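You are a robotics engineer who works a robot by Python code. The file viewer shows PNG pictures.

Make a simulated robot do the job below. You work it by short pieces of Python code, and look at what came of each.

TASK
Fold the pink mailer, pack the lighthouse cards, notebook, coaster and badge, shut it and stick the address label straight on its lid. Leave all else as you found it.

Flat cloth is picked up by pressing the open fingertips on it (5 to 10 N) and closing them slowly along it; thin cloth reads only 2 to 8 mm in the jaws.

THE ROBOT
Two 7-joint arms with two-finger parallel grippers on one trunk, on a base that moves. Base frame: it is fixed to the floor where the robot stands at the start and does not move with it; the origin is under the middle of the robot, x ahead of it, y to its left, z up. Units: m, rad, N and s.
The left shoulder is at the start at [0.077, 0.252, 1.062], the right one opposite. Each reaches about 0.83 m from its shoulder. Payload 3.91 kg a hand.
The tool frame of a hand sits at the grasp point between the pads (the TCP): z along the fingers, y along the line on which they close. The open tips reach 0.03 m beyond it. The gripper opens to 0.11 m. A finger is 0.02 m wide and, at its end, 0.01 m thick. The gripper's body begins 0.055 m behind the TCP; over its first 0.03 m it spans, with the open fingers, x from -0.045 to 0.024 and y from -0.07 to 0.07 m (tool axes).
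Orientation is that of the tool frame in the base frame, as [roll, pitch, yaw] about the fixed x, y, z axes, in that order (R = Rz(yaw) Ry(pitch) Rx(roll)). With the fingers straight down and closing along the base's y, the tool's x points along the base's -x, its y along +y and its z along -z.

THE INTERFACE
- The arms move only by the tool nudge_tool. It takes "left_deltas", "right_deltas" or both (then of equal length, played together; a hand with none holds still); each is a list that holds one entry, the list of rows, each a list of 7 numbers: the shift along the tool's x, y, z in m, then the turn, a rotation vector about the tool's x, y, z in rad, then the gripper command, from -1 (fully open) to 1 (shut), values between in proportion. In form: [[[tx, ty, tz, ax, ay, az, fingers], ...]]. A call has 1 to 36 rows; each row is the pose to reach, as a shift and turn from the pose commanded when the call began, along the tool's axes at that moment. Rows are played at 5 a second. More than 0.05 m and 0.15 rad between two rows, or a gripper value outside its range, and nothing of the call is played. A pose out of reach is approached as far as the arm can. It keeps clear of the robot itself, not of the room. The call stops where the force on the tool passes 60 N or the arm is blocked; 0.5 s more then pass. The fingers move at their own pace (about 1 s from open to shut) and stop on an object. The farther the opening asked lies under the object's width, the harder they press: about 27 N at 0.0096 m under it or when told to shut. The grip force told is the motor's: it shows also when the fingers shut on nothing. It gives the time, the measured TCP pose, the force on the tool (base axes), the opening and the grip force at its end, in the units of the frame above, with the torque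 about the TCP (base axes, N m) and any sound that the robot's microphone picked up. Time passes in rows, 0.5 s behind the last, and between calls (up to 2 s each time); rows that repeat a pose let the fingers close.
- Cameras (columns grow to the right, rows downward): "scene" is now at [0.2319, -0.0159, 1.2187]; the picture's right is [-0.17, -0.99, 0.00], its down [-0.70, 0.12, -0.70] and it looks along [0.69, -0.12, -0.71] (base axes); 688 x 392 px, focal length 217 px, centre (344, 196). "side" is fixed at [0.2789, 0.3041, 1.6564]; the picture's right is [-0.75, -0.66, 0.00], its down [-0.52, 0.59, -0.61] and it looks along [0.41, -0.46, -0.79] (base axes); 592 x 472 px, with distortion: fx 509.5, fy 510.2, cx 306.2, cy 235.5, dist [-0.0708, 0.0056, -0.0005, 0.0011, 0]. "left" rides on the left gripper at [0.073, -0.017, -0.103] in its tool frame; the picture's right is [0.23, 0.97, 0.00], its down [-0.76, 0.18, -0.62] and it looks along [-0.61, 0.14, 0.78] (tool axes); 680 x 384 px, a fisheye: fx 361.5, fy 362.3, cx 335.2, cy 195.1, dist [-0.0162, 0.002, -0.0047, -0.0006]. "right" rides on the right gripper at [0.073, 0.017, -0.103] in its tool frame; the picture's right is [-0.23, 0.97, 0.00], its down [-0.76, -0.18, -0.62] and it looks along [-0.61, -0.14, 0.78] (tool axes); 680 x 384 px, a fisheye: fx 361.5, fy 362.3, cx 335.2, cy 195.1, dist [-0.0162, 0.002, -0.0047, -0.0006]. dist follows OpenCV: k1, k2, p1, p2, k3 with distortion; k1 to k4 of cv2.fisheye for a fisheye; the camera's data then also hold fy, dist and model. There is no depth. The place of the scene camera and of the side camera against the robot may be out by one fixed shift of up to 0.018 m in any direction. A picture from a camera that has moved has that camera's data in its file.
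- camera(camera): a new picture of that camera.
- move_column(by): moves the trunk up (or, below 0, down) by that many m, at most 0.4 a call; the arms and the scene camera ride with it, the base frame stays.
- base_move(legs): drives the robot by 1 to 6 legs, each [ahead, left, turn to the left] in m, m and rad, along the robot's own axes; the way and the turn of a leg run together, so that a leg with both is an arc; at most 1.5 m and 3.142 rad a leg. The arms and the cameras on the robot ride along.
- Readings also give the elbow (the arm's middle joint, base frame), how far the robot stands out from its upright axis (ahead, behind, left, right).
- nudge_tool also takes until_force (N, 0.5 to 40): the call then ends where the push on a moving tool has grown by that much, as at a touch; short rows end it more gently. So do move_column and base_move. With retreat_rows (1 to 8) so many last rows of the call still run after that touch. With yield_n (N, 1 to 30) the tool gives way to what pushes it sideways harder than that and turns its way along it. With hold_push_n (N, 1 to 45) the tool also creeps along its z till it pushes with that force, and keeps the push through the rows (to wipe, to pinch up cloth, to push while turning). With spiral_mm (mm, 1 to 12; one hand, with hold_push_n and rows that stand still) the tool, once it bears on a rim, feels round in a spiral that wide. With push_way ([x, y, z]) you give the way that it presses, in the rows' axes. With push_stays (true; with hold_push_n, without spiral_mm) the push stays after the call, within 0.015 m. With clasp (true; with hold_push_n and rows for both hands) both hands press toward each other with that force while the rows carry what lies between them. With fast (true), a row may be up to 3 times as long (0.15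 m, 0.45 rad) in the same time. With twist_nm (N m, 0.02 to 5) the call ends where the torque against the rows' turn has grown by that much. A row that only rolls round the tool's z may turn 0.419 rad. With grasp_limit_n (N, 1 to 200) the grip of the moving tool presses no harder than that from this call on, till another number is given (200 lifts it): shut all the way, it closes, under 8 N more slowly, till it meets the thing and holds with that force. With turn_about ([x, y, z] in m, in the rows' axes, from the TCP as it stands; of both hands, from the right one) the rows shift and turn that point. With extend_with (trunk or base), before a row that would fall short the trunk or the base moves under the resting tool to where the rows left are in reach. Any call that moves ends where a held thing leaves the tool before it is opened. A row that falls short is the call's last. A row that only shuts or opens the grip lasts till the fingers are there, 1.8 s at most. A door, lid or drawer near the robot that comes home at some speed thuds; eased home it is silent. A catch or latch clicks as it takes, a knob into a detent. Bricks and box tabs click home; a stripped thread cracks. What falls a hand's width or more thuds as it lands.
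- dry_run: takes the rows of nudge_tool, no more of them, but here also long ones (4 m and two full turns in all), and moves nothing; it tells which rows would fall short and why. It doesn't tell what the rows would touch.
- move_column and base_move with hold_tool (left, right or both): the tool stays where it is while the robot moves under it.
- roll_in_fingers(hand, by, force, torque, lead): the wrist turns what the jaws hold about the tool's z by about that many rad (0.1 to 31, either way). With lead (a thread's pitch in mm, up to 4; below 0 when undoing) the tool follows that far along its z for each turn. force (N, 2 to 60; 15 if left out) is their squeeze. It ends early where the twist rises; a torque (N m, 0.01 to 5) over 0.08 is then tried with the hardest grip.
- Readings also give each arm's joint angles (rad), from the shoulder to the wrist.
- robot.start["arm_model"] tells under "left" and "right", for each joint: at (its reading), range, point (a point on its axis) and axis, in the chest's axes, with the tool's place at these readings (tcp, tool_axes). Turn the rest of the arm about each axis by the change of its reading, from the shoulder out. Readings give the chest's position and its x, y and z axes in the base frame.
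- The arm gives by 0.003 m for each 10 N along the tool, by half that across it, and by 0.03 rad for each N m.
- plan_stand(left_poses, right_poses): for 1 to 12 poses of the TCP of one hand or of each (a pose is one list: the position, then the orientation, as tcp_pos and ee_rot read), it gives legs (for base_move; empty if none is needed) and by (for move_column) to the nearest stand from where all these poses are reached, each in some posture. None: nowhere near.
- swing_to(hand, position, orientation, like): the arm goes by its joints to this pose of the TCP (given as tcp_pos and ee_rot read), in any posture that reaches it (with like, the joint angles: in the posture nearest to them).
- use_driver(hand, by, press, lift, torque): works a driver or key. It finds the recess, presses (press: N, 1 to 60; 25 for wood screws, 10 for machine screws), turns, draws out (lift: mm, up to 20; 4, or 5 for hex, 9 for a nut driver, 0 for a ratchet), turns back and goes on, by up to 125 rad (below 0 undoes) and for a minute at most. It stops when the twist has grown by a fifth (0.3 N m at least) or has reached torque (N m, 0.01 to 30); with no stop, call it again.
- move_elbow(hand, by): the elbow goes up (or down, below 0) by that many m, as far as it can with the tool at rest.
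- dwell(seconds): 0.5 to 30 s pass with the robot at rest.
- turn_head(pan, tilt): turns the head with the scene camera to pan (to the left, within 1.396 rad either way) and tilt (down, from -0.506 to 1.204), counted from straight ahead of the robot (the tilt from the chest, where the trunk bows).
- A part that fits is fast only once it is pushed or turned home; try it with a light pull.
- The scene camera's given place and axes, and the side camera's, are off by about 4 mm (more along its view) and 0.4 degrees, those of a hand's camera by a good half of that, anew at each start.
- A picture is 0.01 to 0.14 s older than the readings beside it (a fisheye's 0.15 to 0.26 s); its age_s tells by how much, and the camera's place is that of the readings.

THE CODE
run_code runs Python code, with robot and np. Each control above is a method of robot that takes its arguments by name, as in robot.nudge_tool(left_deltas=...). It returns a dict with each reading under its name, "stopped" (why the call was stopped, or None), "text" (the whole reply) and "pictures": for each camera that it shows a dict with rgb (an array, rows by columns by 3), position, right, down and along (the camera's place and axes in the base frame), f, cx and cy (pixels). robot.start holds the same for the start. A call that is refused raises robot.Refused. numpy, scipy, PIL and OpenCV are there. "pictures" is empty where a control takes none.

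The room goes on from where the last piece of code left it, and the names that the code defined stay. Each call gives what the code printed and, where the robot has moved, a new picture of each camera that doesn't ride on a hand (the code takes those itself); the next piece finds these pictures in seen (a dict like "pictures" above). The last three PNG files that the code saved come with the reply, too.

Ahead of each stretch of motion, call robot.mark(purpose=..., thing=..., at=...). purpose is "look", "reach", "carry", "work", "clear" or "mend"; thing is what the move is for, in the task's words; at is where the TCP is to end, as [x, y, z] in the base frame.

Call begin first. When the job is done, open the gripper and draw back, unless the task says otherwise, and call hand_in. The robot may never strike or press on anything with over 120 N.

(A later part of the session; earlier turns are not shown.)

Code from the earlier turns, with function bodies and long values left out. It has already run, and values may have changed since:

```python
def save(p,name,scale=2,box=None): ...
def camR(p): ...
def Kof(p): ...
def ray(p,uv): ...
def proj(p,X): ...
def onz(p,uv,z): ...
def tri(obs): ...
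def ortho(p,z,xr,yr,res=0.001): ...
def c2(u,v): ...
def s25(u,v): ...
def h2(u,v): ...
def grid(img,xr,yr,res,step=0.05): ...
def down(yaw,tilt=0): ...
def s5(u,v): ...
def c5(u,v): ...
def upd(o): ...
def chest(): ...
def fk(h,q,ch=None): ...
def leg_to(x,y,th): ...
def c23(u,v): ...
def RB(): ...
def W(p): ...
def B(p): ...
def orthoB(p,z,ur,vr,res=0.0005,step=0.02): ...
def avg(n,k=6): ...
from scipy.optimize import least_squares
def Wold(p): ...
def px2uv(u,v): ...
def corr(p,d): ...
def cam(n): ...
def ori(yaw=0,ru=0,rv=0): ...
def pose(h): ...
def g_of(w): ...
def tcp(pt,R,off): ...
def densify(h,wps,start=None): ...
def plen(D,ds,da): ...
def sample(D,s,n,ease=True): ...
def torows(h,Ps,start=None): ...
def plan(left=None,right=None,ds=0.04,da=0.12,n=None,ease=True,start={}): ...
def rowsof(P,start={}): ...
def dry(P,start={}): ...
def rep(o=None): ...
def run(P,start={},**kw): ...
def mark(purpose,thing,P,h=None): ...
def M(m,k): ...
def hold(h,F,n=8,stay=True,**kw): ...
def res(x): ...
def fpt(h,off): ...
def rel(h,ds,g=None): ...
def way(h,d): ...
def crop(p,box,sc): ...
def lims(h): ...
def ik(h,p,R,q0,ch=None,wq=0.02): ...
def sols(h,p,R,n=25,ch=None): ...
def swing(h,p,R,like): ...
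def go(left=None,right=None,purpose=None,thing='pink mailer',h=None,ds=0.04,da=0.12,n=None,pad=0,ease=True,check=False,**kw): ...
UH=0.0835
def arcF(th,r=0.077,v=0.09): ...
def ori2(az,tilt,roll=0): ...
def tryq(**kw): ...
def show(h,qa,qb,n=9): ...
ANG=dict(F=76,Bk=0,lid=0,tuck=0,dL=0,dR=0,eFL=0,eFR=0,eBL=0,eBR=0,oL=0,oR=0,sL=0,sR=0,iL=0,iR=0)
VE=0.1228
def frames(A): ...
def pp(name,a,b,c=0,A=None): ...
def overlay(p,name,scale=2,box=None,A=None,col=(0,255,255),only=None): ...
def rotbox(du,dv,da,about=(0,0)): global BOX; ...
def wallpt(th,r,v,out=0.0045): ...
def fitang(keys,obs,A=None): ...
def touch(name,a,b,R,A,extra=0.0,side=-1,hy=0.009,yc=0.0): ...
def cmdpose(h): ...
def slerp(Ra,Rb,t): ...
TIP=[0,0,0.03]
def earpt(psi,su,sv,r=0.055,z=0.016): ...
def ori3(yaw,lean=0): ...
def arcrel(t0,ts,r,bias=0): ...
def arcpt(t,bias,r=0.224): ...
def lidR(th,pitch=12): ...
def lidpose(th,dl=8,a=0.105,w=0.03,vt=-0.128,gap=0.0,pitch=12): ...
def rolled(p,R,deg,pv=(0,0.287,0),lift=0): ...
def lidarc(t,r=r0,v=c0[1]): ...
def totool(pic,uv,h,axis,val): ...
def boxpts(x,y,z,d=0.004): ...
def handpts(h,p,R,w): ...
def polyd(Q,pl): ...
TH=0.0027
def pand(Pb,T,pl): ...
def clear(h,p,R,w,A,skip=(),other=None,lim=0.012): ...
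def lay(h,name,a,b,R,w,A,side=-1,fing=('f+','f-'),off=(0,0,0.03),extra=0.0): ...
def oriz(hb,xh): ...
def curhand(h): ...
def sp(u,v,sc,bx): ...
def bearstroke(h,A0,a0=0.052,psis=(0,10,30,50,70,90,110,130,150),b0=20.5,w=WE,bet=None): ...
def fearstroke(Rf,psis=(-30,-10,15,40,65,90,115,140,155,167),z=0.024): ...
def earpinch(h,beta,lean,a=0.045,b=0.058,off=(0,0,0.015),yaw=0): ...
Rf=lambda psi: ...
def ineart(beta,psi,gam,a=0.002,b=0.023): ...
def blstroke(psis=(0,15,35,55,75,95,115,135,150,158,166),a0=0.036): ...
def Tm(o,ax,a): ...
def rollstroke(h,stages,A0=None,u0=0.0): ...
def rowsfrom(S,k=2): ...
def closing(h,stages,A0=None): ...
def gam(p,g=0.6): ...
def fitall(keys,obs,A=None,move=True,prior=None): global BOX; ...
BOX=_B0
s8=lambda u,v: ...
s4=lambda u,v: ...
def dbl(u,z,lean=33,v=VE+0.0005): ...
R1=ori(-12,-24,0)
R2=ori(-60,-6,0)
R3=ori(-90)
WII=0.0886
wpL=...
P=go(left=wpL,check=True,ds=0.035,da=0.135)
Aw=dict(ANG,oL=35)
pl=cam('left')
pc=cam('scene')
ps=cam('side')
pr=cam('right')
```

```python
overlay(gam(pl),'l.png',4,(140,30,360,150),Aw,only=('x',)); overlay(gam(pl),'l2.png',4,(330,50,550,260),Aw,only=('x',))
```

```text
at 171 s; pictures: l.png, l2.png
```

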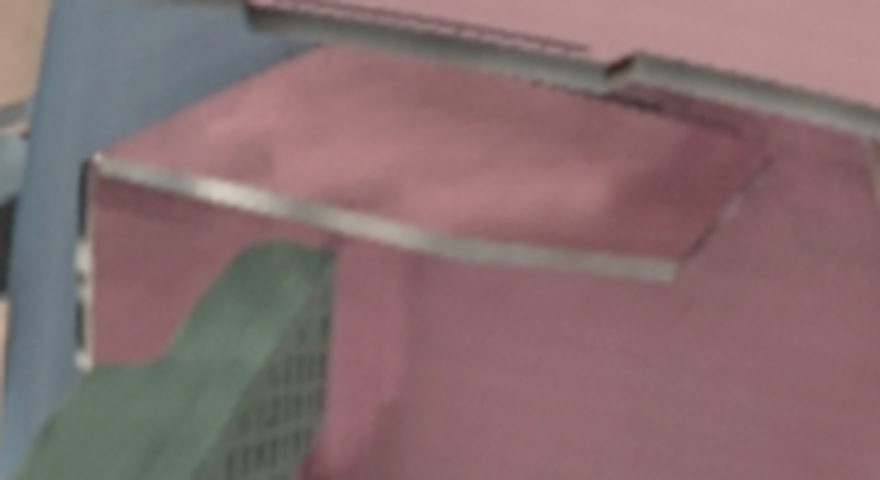

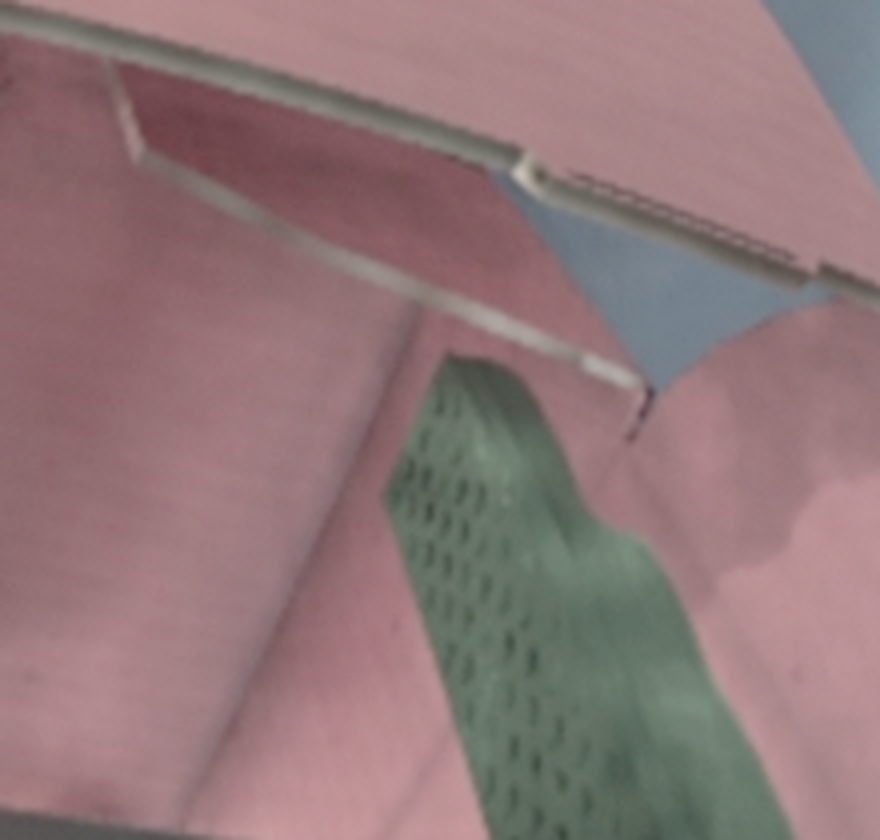

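```python
def fitall(keys,obs,A=None,move=True,prior=None,lines=(),mp=(10,10,2)):
    global BOX
    A=dict(A or ANG); B0=dict(BOX)
    def f(x):
        global BOX
        BOX=dict(B0)
        if move: rotbox(x[-3]/1000,x[-2]/1000,np.radians(x[-1]))
        A.update(zip(keys,x)); r=[proj(p,W(pp(*k,A=A)))[0]-np.array(uv) for p,k,uv in obs]
        for p,k1,k2,uv in lines:
            n=np.cross(W(pp(*k1,A=A))-p['position'],W(pp(*k2,A=A))-p['position']); r.append([ray(p,uv)[0]@n/np.linalg.norm(n)*p['f']])
        if prior: r.append(np.array([(A[k]-m)/s for k,(m,s) in prior.items()]))
        if move: r.append(x[-3:]/np.array(mp))
        return np.concatenate(r)
    try:
        s=least_squares(f,np.array([A[k] for k in keys]+([0,0,0] if move else []),float)); f(s.x); Bn=dict(BOX)
    finally: BOX=B0
    print({k:round(float(v),1) for k,v in zip(keys+['du','dv','da'],s.x)},s.fun.round(1)); return {k:float(v) for k,v in zip(keys,s.x)},Bn
c1=lambda u,v: sp(u,v,4,(140,30)); c2=lambda u,v: sp(u,v,4,(330,50))
obs=[(pl,('eFL',-0.075,0,-TH),c1(97,156)),(pl,('eFL',-0.059,0.079,-TH),c1(679,263)),(pl,('eFL',-0.003,0.079,-TH),c1(772,153)),
     (pl,('eBL',0.059,0.079,-TH),c2(146,150)),(pl,('eBL',0.075,0,-TH),c2(643,378)),(pl,('lid',0,0.1145,0),c2(630,442)),
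     (pr,('oR',0.0845,-0.0765,0),h2(436,420)),(pr,('eFR',-0.059,-0.079,0),h2(275,552))]
bh=(('base',0.0822,0.1,0),('base',0.0822,-0.1,0)); fh=(('base',-0.0822,0.1,0),('base',-0.0822,-0.1,0))
lines=[(pl,*bh,c2(418,305)),(pl,*bh,c2(182,825)),(pl,*fh,h2(433,330)),(pl,*fh,h2(429,450)),(pr,*bh,h2(760,321)),(pr,*bh,h2(1350,165))]
fa,Bn=fitall(['F','Bk','eFL','eBL','eFR'],obs,ANG,lines=lines)
fw,_=fitall(['oL','sL','iL'],[(pl,('iL',-0.078,0.0755,-TH),h2(309,43)),(pl,('iL',0.078,0.0755,-TH),h2(1128,250)),(pl,('oL',0.081,0.0765,-TH),h2(1030,80))],ANG,move=False,prior=dict(sL=(35,10)))
```

```text
{'F': 76.2, 'Bk': 87.0, 'eFL': 89.0, 'eBL': 84.4, 'eFR': 85.2, 'du': -0.7, 'dv': 0.9, 'da': 0.4} [-2.2  3.9 -1.5  0.   1.5 -0.  -0.9 -0.3  3.4 -2.2 -0.7 -3.1 -3.  -2.3 -0.2 -1.7  3.6  5.5  2.9  3.4 -3.2 -0.8 -0.1  0.1  0.2]
{'oL': 43.7, 'sL': 29.7, 'iL': 29.7} [ 4.4  2.1  4.4 -0.1 -5.6 -0.2 -0.5]
at 171 s; pictures: none, as the robot has not moved
```

```python
BOX=Bn; ANG.update(fa); ANG.update(oL=42,sL=31,iL=31,Bk=86.5)
R3=ori(-90); vII=0.1268
def fcon(F,b=0.047,a=0.072):
    F=np.radians(F); return -(UH+a*np.cos(F)-b*np.sin(F)), a*np.sin(F)+b*np.cos(F)-TH/2
w=0.082; g=g_of(w); Lp=[]
u0,z0=fcon(76.2)
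for z in (0.10,0.088,z0+0.001): Lp.append((tcp(W([u0+w/2,vII,z]),R3,TIP),R3,g))
for F,pre in ((77.5,0.001),(80,0.002),(83,0.0025),(86.5,0.003),(86.5,0.003)):
    u,z=fcon(F); Lp.append((tcp(W([u+w/2,vII,z-pre]),R3,TIP),R3,g))
P={'left':Lp}; mark('mend','pink mailer',P); run(P)
ANG.update(F=86.5)
pl=cam('left'); pc=cam('scene'); pr=cam('right')
overlay(gam(pl),'l.png',2,None,ANG); overlay(gam(pc),'scene.png',4,(200,150,500,392),ANG); overlay(gam(pr),'r.png',2,None,ANG)
```

```text
> left joints allow a turn about the tool's z of: [2.967, -2.967]
  > stops so far: 1, the hardest at 65 N
l tcp [-0.0013  0.1263  0.1024] tip [-0.0013  0.1263  0.0724] F [-5.3  0.8  9.2] T [ 0.02 -0.08  0.06] w 0.0809 q [ 1.72  0.55 -1.53  2.18  1.33 -1.62  0.04]
r tcp [ 0.0455 -0.1158  0.0311] tip [ 0.0579 -0.1184  0.0039] F [ 1.3 -5.5 29.4] T [-0.02  0.47  0.02] w 0.0024 q [ 1.75  0.66 -1.9   2.24  0.71 -1.48  1.93]
at 173 s; pictures: scene, side, l.png, scene.png, r.png
```

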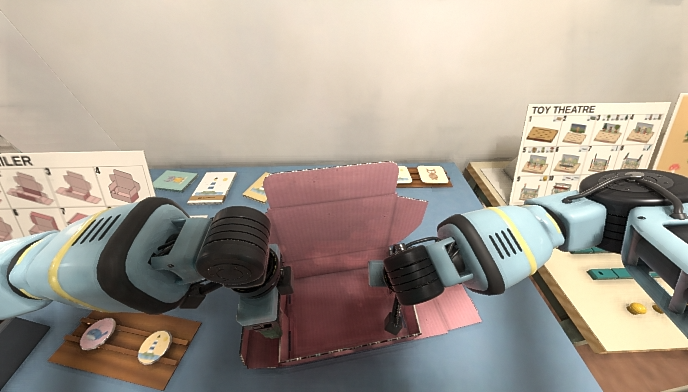

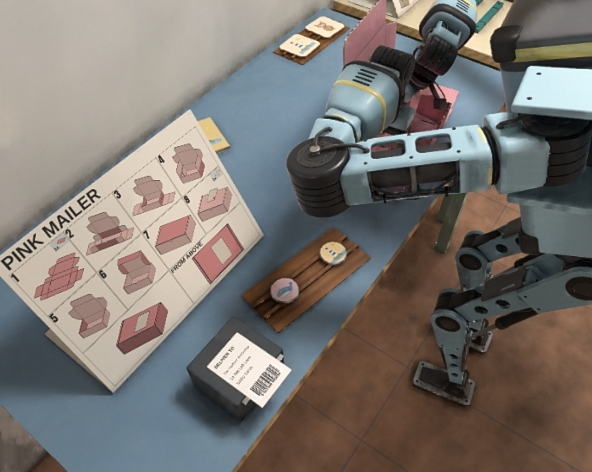

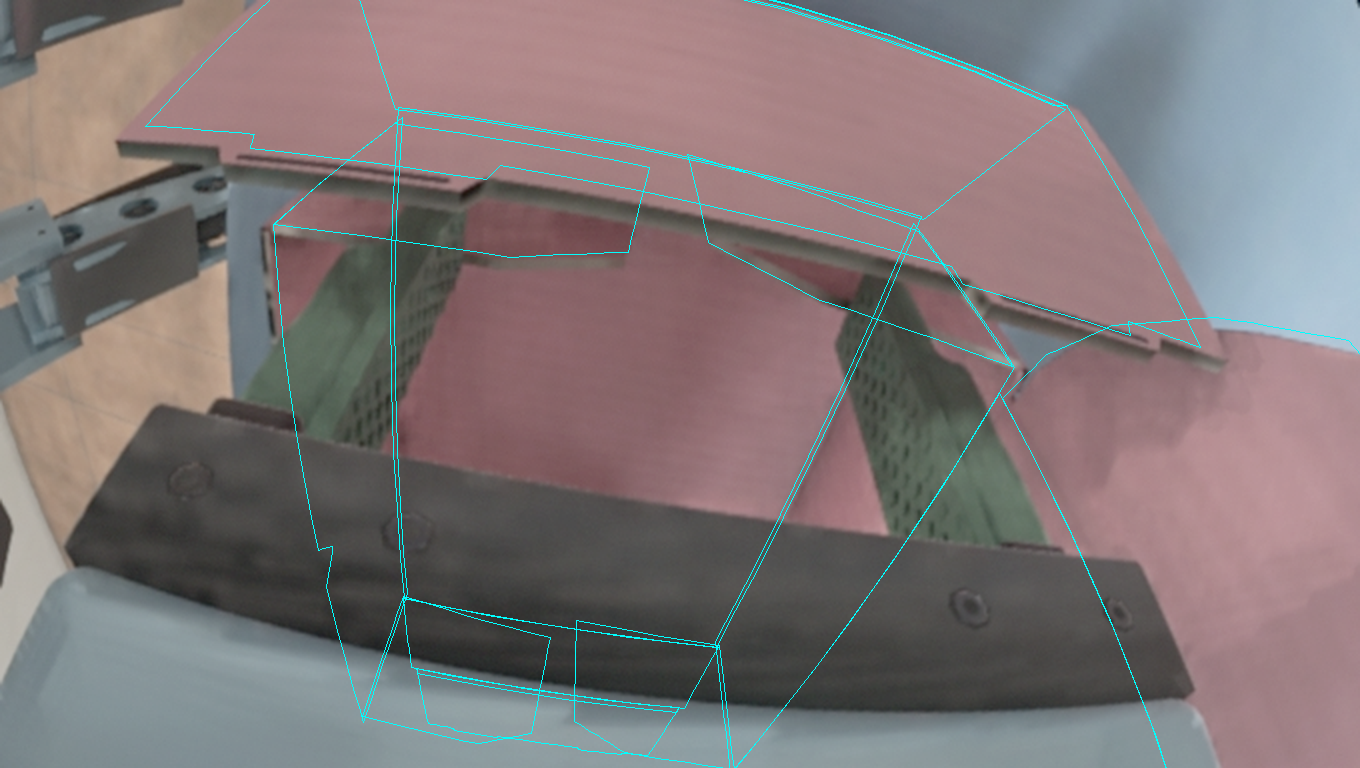

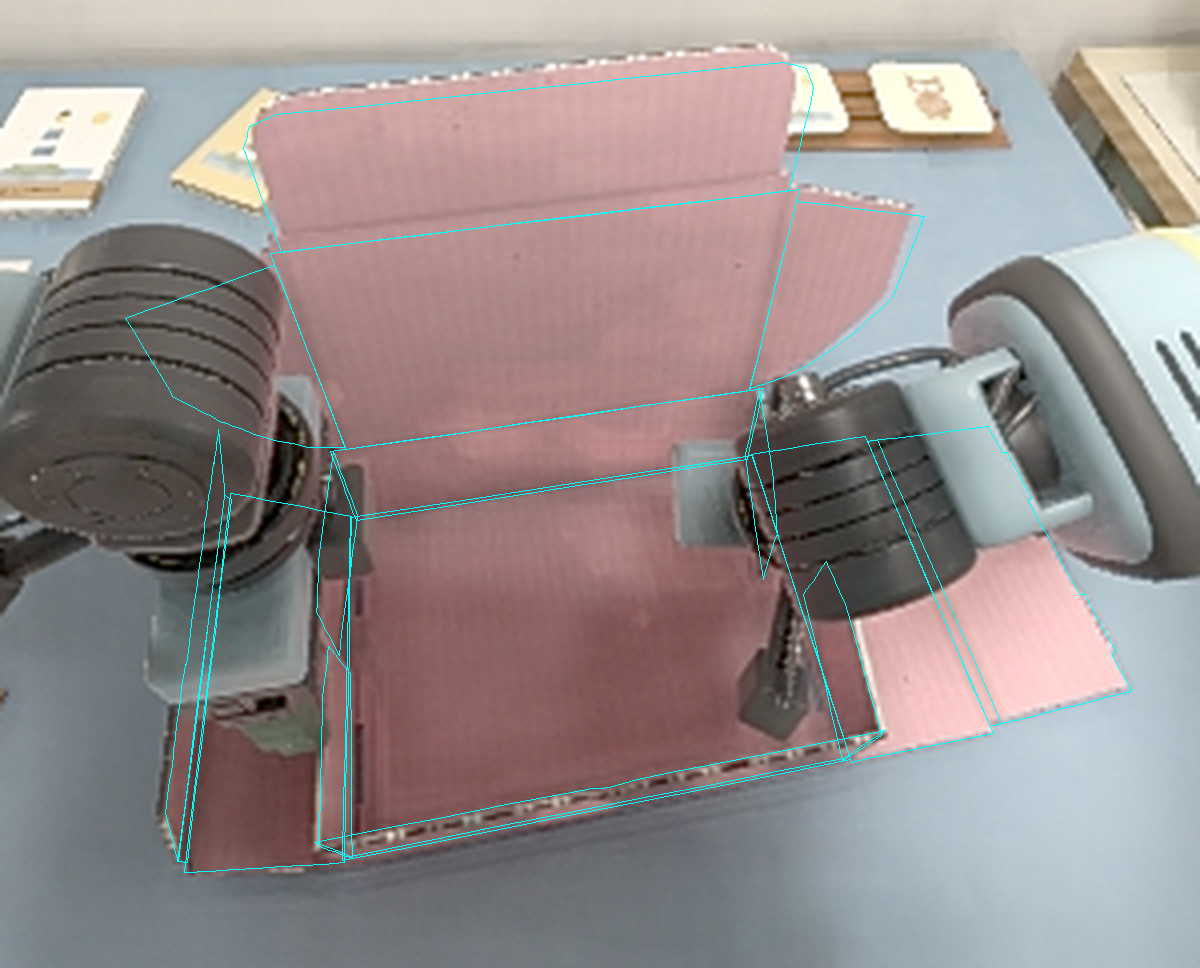

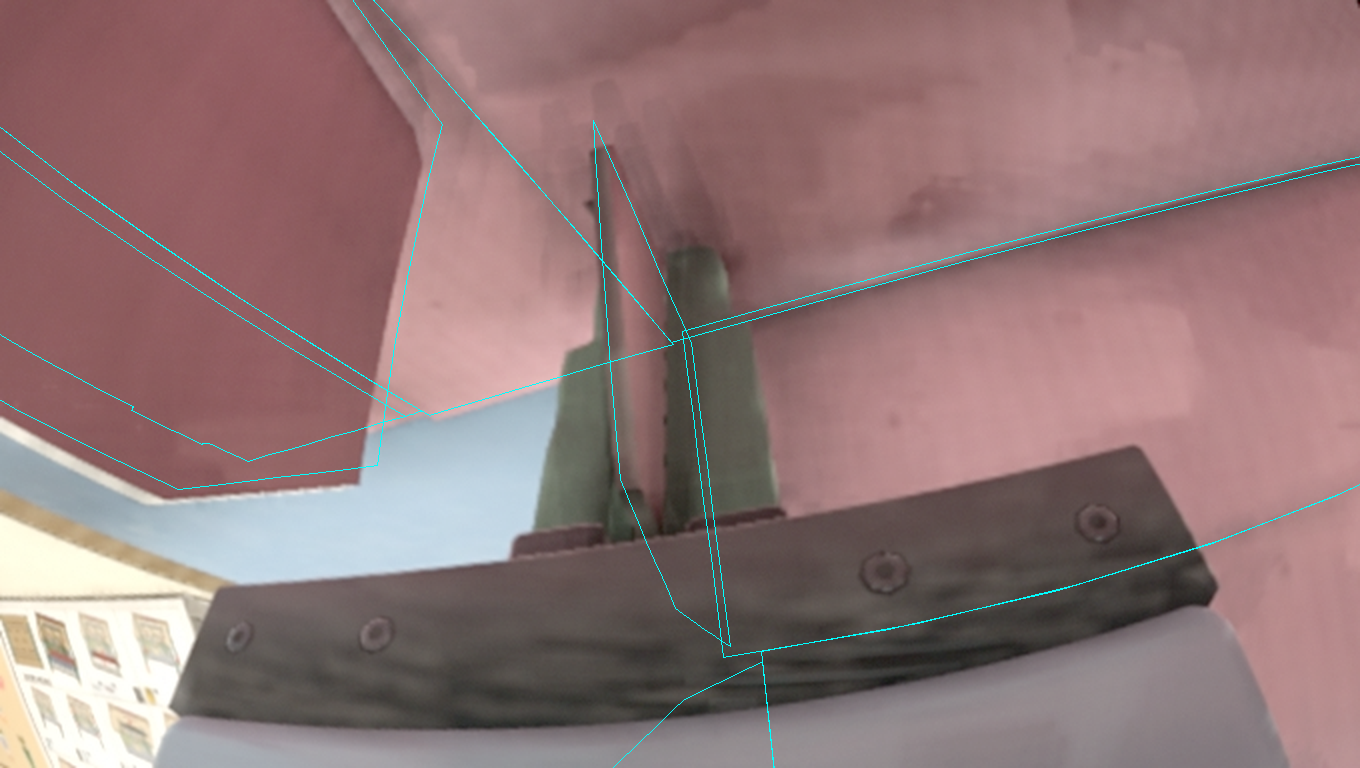

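```python
def dblR(u,z,lean=26,v=-VE):
    R=ori(0,0,-lean); return tcp(W([u,v,z]),R,TIP),R
pR,RR=pose('right'); cR=cmdpose('right'); pL,RL=pose('left')
print('cmd offset',B(cR[0])-B(pR))
p1,R1=dblR(0.056,0.013,26,-0.126); p2,R2=dblR(0.024,0.013,26,-0.126); p3,R3r=dblR(0.022,0.0065,26,-0.1245)
gO=g_of(0.03)
Rp=[(cR[0]+(pR-cR[0])*0.6,RR,1.),(pR,RR,g_of(0.010)),(pR+(p1-pR)*0.5,slerp(RR,R1,0.5),g_of(0.02)),(p1,R1,gO),(0.5*(p1+p2),R1,gO),(p2,R2,gO),(p3,R3r,g_of(0.022)),(p3,R3r,g_of(0.022))]
for p,R,g in Rp[3:7]: print(B(p+R.apply(TIP)),clear('right',p,R,(1-g)*0.055,dict(ANG,F=88,Bk=88,eBR=88,eFR=85),lim=0.008))
dL=[(-0.001,-0.001,0.082),(-0.002,-0.002,0.082),(-0.002,-0.003,0.078),(-0.002,-0.0045,0.074)]; dL+=dL[-1:]*4
Lp=[(pL+RB().apply([du,0,dz]),RL,g_of(w)) for du,dz,w in dL]
P={'left':Lp,'right':Rp}; mark('mend','pink mailer',P,'right'); run(P,{'left':(pL,RL),'right':cR})
ANG.update(F=88,Bk=88,eBR=88,eFR=85,lid=0)
pl=cam('left'); pc=cam('scene'); pr=cam('right'); ps=cam('side')
overlay(gam(pl),'l.png',2,None,ANG); overlay(gam(pc),'scene.png',4,(200,150,500,392),ANG); overlay(gam(pr),'r.png',2,None,ANG)
```

```text
cmd offset [-0.0006  0.0028 -0.0132]
[ 0.056 -0.126  0.013] {'cam/F': 4, 'cam/eFR': 6}
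[ 0.04  -0.126  0.013] {}
[ 0.024 -0.126  0.013] {'body/eFR': 8}
[ 0.022  -0.1245  0.0065] {'f+/table': 5, 'f+/base': 4, 'f-/table': 5, 'f-/eFR': 4, 'f-/oR': 4, 'body/eFR': 1}
  > left joints allow a turn about the tool's z of: [3.142, -2.967]
  > right joints allow a turn about the tool's z of: [2.793, -5.411]
  > stops so far: 1, the hardest at 65 N
l tcp [-0.0004  0.1267  0.1012] tip [-0.      0.1267  0.0712] F [-0.4 -0.1 15.8] T [-0.09 -0.21 -0.01] w 0.0731 q [ 1.72  0.55 -1.54  2.19  1.31 -1.61  0.06]
r tcp [ 0.008  -0.1263  0.0354] tip [ 0.021  -0.1262  0.0084] F [ 0.3  0.2 -0.3] T [-0.01  0.    0.  ] w 0.0219 q [ 1.75  0.75 -1.96  2.4   0.59 -1.45  1.83]
at 176 s; pictures: scene, side, l.png, scene.png, r.png
```

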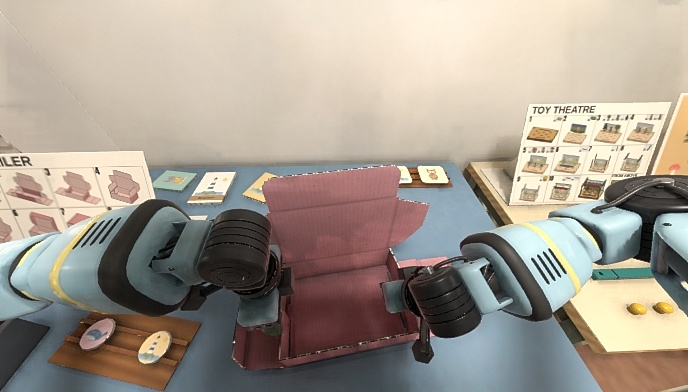

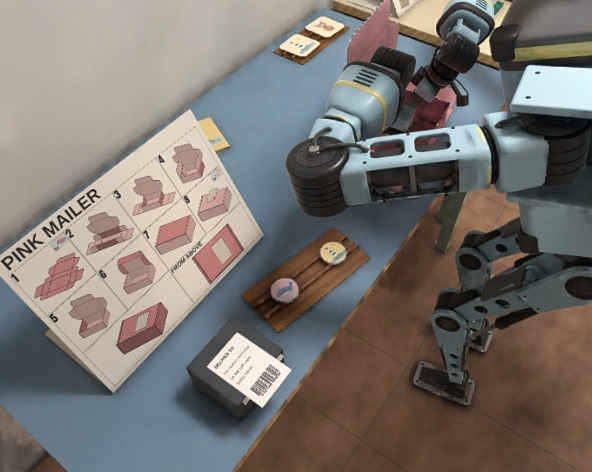

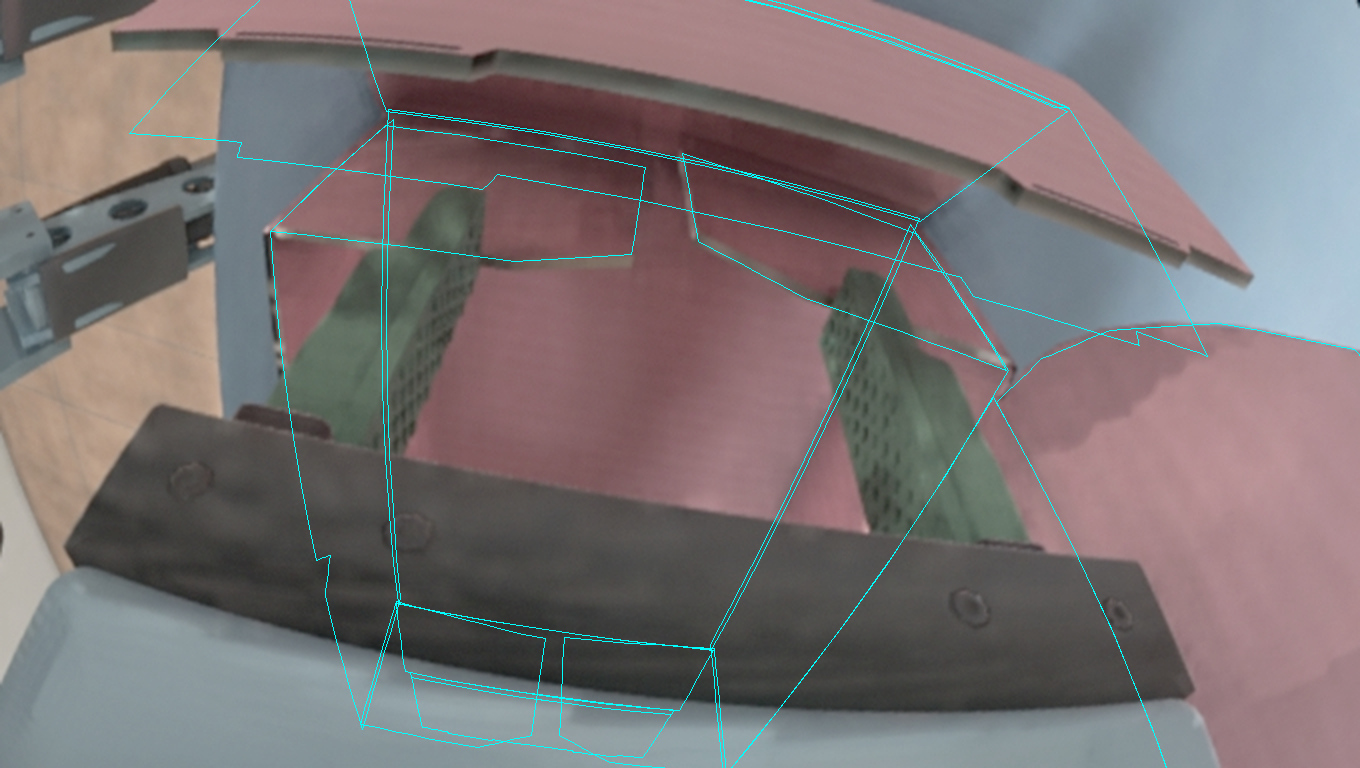

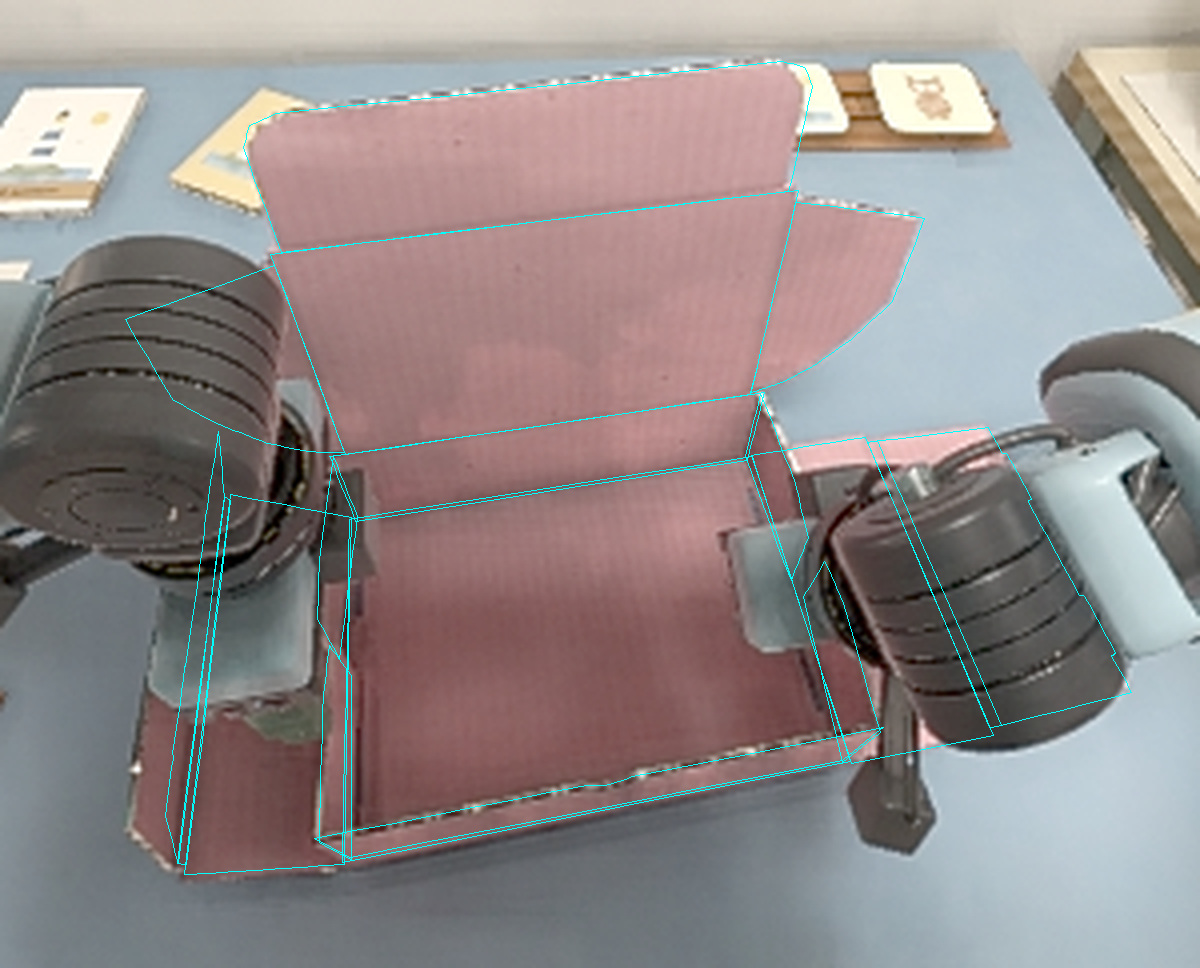

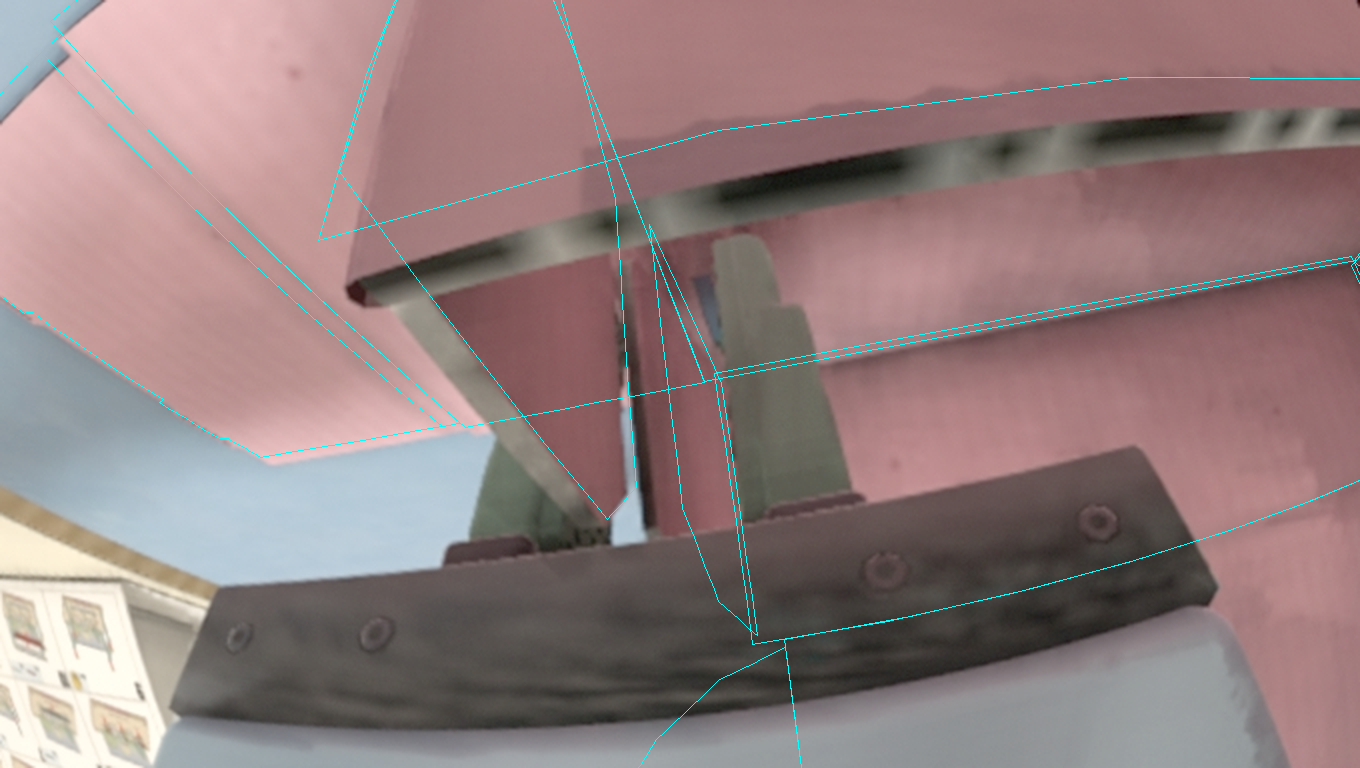

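```python
pR,RR=pose('right')
d=lambda dv,dz: pR+RB().apply([0.001,dv,dz])
P={'right':[(d(0.002,-0.003),RR,g_of(0.016)),(d(0.003,-0.0045),RR,g_of(0.008)),(d(0.003,-0.0045),RR,1.),(d(0.003,-0.0045),RR,1.)]}
mark('mend','pink mailer',P); run(P)
pR,RR=pose('right')
P={'right':[(pR-[0,0,z],RR,1.) for z in (0.004,0.008,0.010,0.010,0.010)]}
mark('work','pink mailer',P); run(P,hold_push_n=27,push_way=way('right',[0,0,-1]),push_stays=True)
ANG.update(eBR=90,eFR=90)
pl=cam('left'); pc=cam('scene'); pr=cam('right'); ps=cam('side')
overlay(gam(pl),'l.png',2,None,ANG); overlay(gam(pc),'scene.png',4,(200,150,500,392),ANG); overlay(gam(pr),'r.png',2,None,ANG)
```

```text
> right joints allow a turn about the tool's z of: [2.793, -5.411]
  > stops so far: 1, the hardest at 65 N
l tcp [-0.0004  0.1267  0.1012] tip [-0.      0.1267  0.0712] F [ 0.7  0.2 15.9] T [-0.04 -0.2   0.01] w 0.0731 q [ 1.72  0.55 -1.54  2.19  1.31 -1.61  0.06]
r tcp [ 0.0107 -0.1243  0.0305] tip [ 0.0237 -0.1242  0.0035] F [ 1.1 -0.1  2.1] T [0.01 0.03 0.01] w 0.0028 q [ 1.76  0.74 -1.98  2.39  0.59 -1.43  1.84]
  > right joints allow a turn about the tool's z of: [2.793, -5.411]
  > stops so far: 1, the hardest at 65 N
l tcp [-0.0005  0.1268  0.101 ] tip [-0.0001  0.1266  0.071 ] F [ 2.  -1.3 16.1] T [-0.04 -0.18  0.  ] w 0.0726 q [ 1.72  0.55 -1.54  2.19  1.31 -1.61  0.05]
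r tcp [ 0.011  -0.1224  0.0314] tip [ 0.024  -0.1223  0.0044] F [ 2.5 -1.7 25.3] T [-0.04  0.23 -0.02] w 0.0028 q [ 1.75  0.74 -1.97  2.38  0.58 -1.44  1.84]
at 178 s; pictures: scene, side, l.png, scene.png, r.png
```

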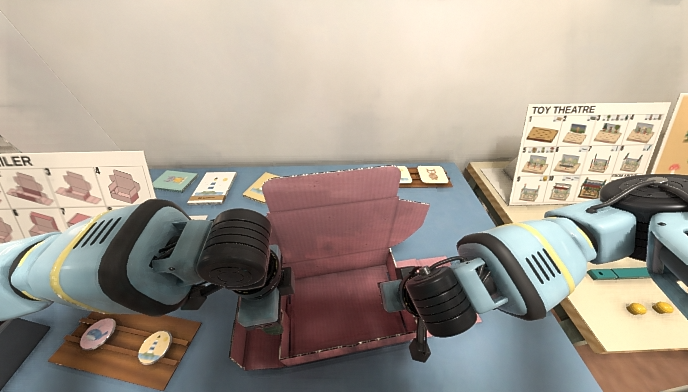

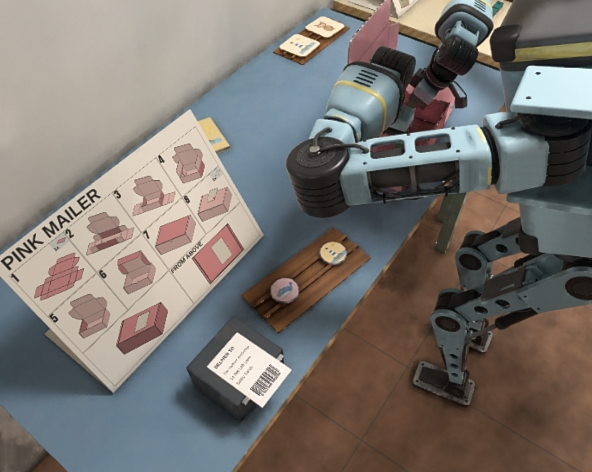

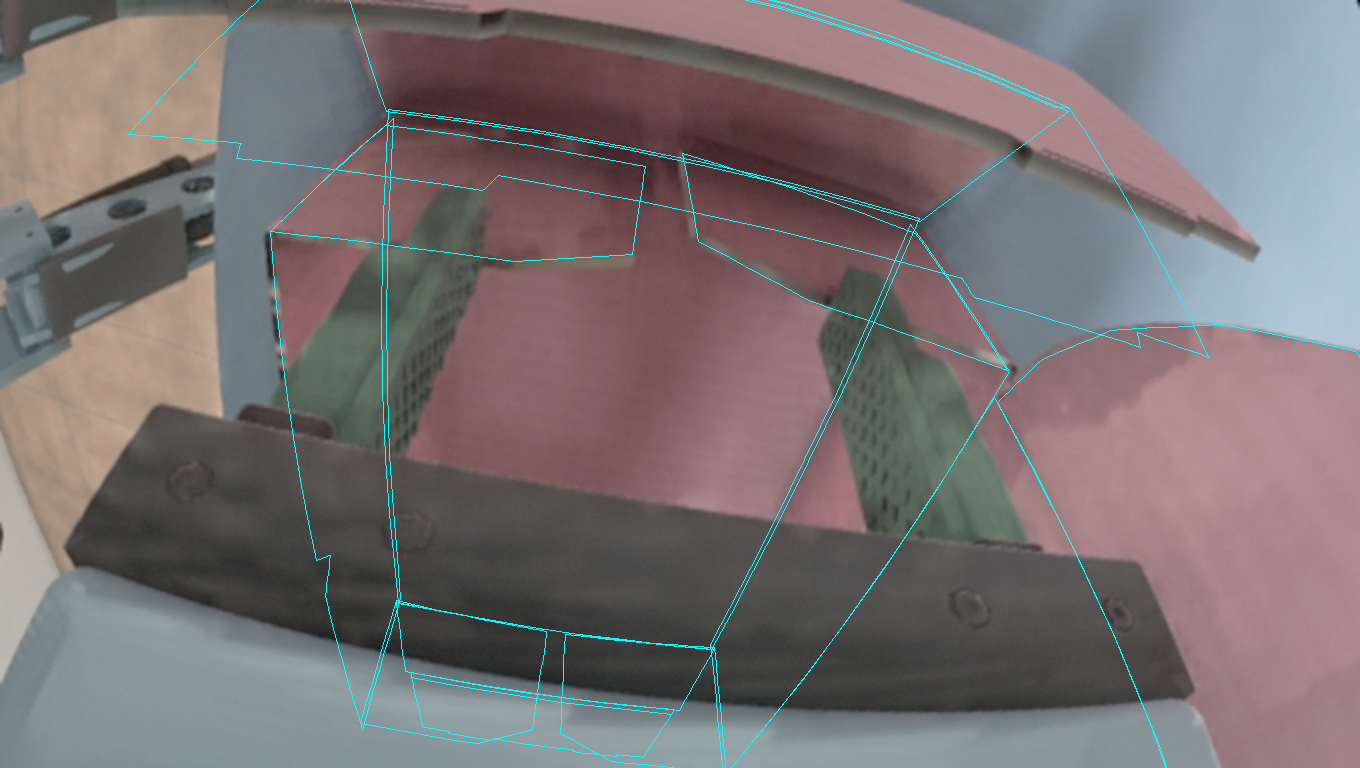

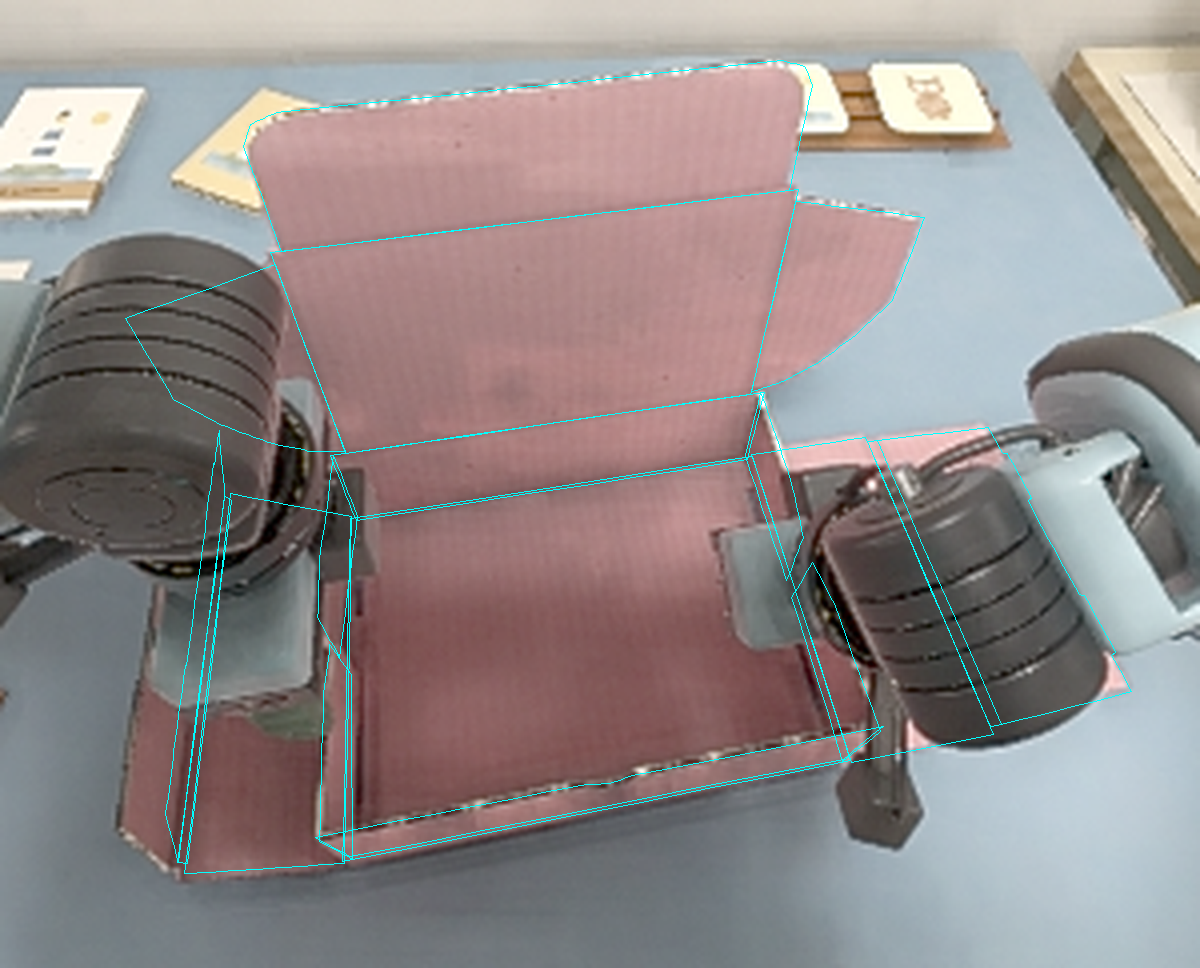

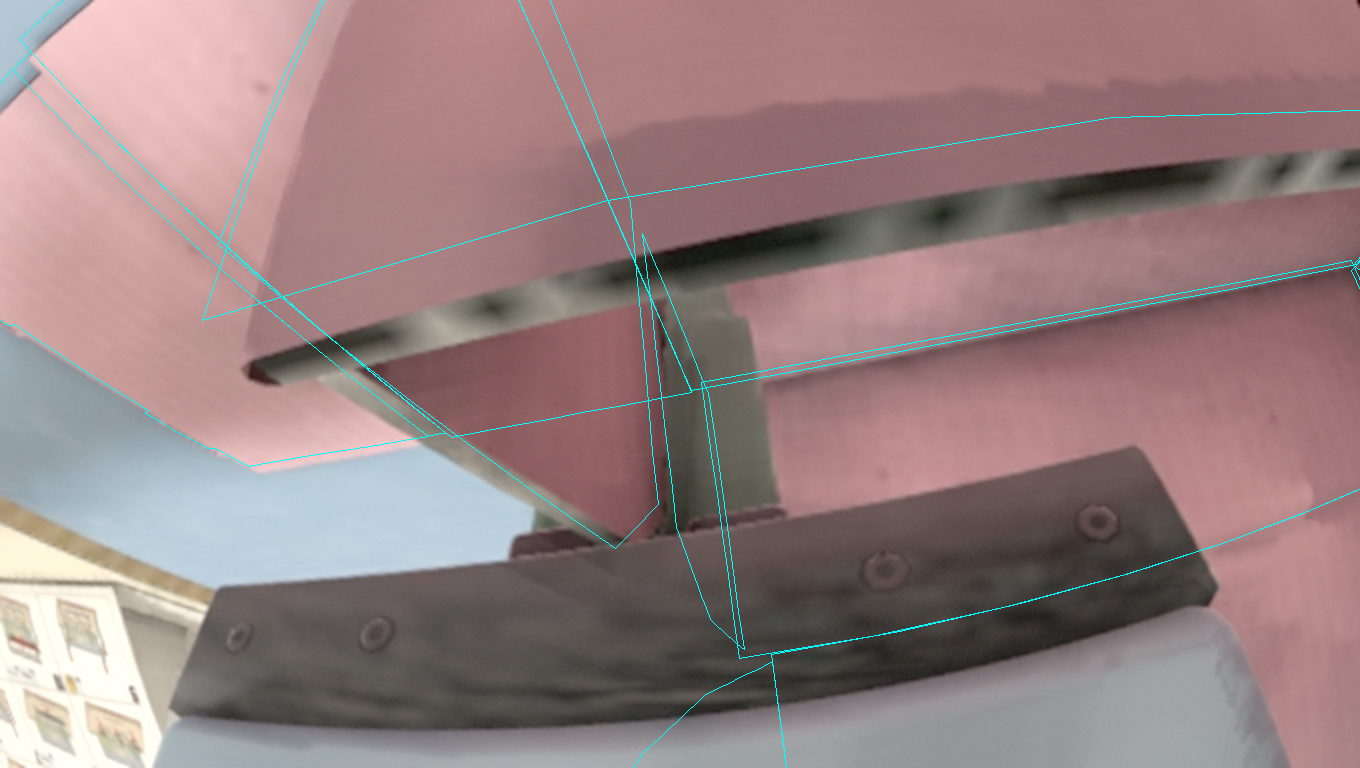

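```python
ANG.update(oL=40,sL=18,iL=18,eBL=85)
pL,RL=pose('left'); R1=ori(-80,-3,0); R2=ori(-40,-20,0); R3=ori(-8,-38,0); R4=ori(0,-44,0)
offB=lambda w:[0,-w/2-0.005,0.03]
wpL=[(tcp(W([0,0.130,0.118]),R1,TIP),R1,g_of(0.073)),(tcp(W([0,0.175,0.16]),R2,TIP),R2,g_of(0.05)),(tcp(W([0,0.235,0.16]),R3,offB(0.036)),R3,g_of(0.036)),(tcp(W([0,0.246,0.118]),R4,offB(0.036)),R4,g_of(0.036))]
P=go(left=wpL,check=True)
for p,R,g in P['left']: print(B(p+R.apply(TIP)),round((1-g)*0.055,3),clear('left',p,R,(1-g)*0.055,ANG,lim=0.015),clear('left',p,R,(1-g)*0.055,dict(ANG,sL=10,iL=10),lim=0.01))
```

```text
15 rows
every row is in reach
[-0.0006  0.1286  0.0894] 0.074 {} {}
[-0.      0.1301  0.1181] 0.073 {} {}
[-0.0004  0.1366  0.124 ] 0.07 {} {}
[-0.0007  0.1436  0.1305] 0.066 {} {}
[-0.0008  0.1511  0.1375] 0.062 {} {}
[-0.0007  0.159   0.1448] 0.058 {} {}
[-0.0005  0.167   0.1525] 0.054 {} {}
[0.     0.1755 0.1599] 0.05 {} {}
[0.0002 0.192  0.1567] 0.047 {} {}
[0.0007 0.2081 0.1537] 0.044 {} {}
[0.0014 0.2235 0.151 ] 0.041 {} {}
[0.0022 0.238  0.1485] 0.039 {} {}
[0.0031 0.2515 0.1462] 0.036 {} {}
[0.0016 0.2577 0.1241] 0.036 {} {}
[0.     0.2625 0.102 ] 0.036 {} {}
at 178 s; pictures: scene, side
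```

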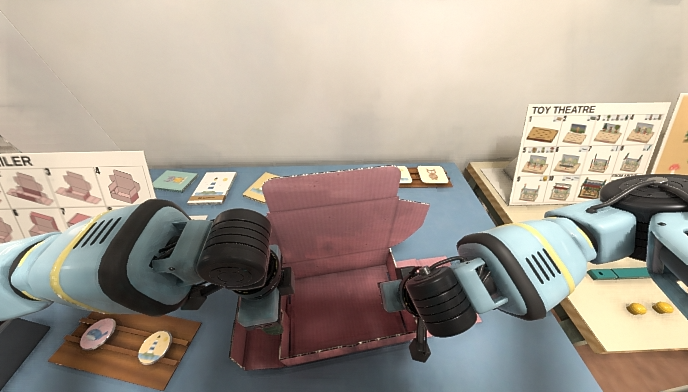

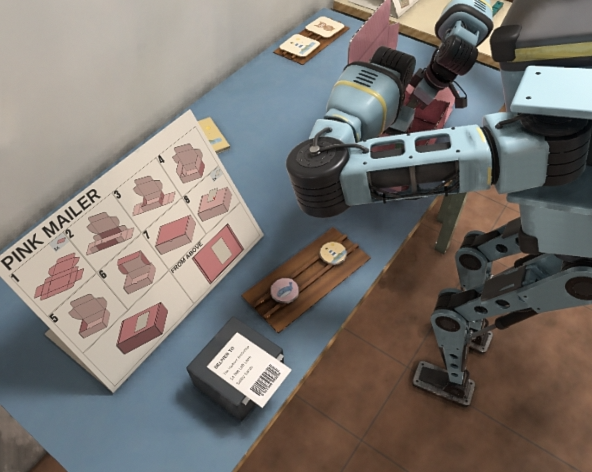

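```python
go(left=wpL,purpose='reach',thing='pink mailer',pad=1)
pl=cam('left'); pc=cam('scene'); pr=cam('right'); ps=cam('side')
overlay(gam(pl),'l.png',2,None,ANG); overlay(gam(pc),'scene.png',4,(170,150,470,392),ANG); overlay(gam(ps),'side.png',5,(290,40,480,260),ANG)
```

```text
> left joints allow a turn about the tool's z of: [3.491, -2.443]
  > stops so far: 1, the hardest at 65 N
l tcp [-0.0014  0.2833  0.1246] tip [-0.0016  0.2627  0.1028] F [-0.8  0.1 -0.4] T [ 0.03 -0.04  0.02] w 0.036 q [ 1.31  1.4  -1.18  2.2   1.96 -0.93  0.54]
r tcp [ 0.011  -0.1223  0.0314] tip [ 0.0241 -0.1222  0.0044] F [ 0.3 -2.4 26.6] T [-0.08 -0.28 -0.08] w 0.0028 q [ 1.74  0.74 -1.98  2.38  0.58 -1.43  1.84]
at 182 s; pictures: scene, side, l.png, scene.png, side.png
```

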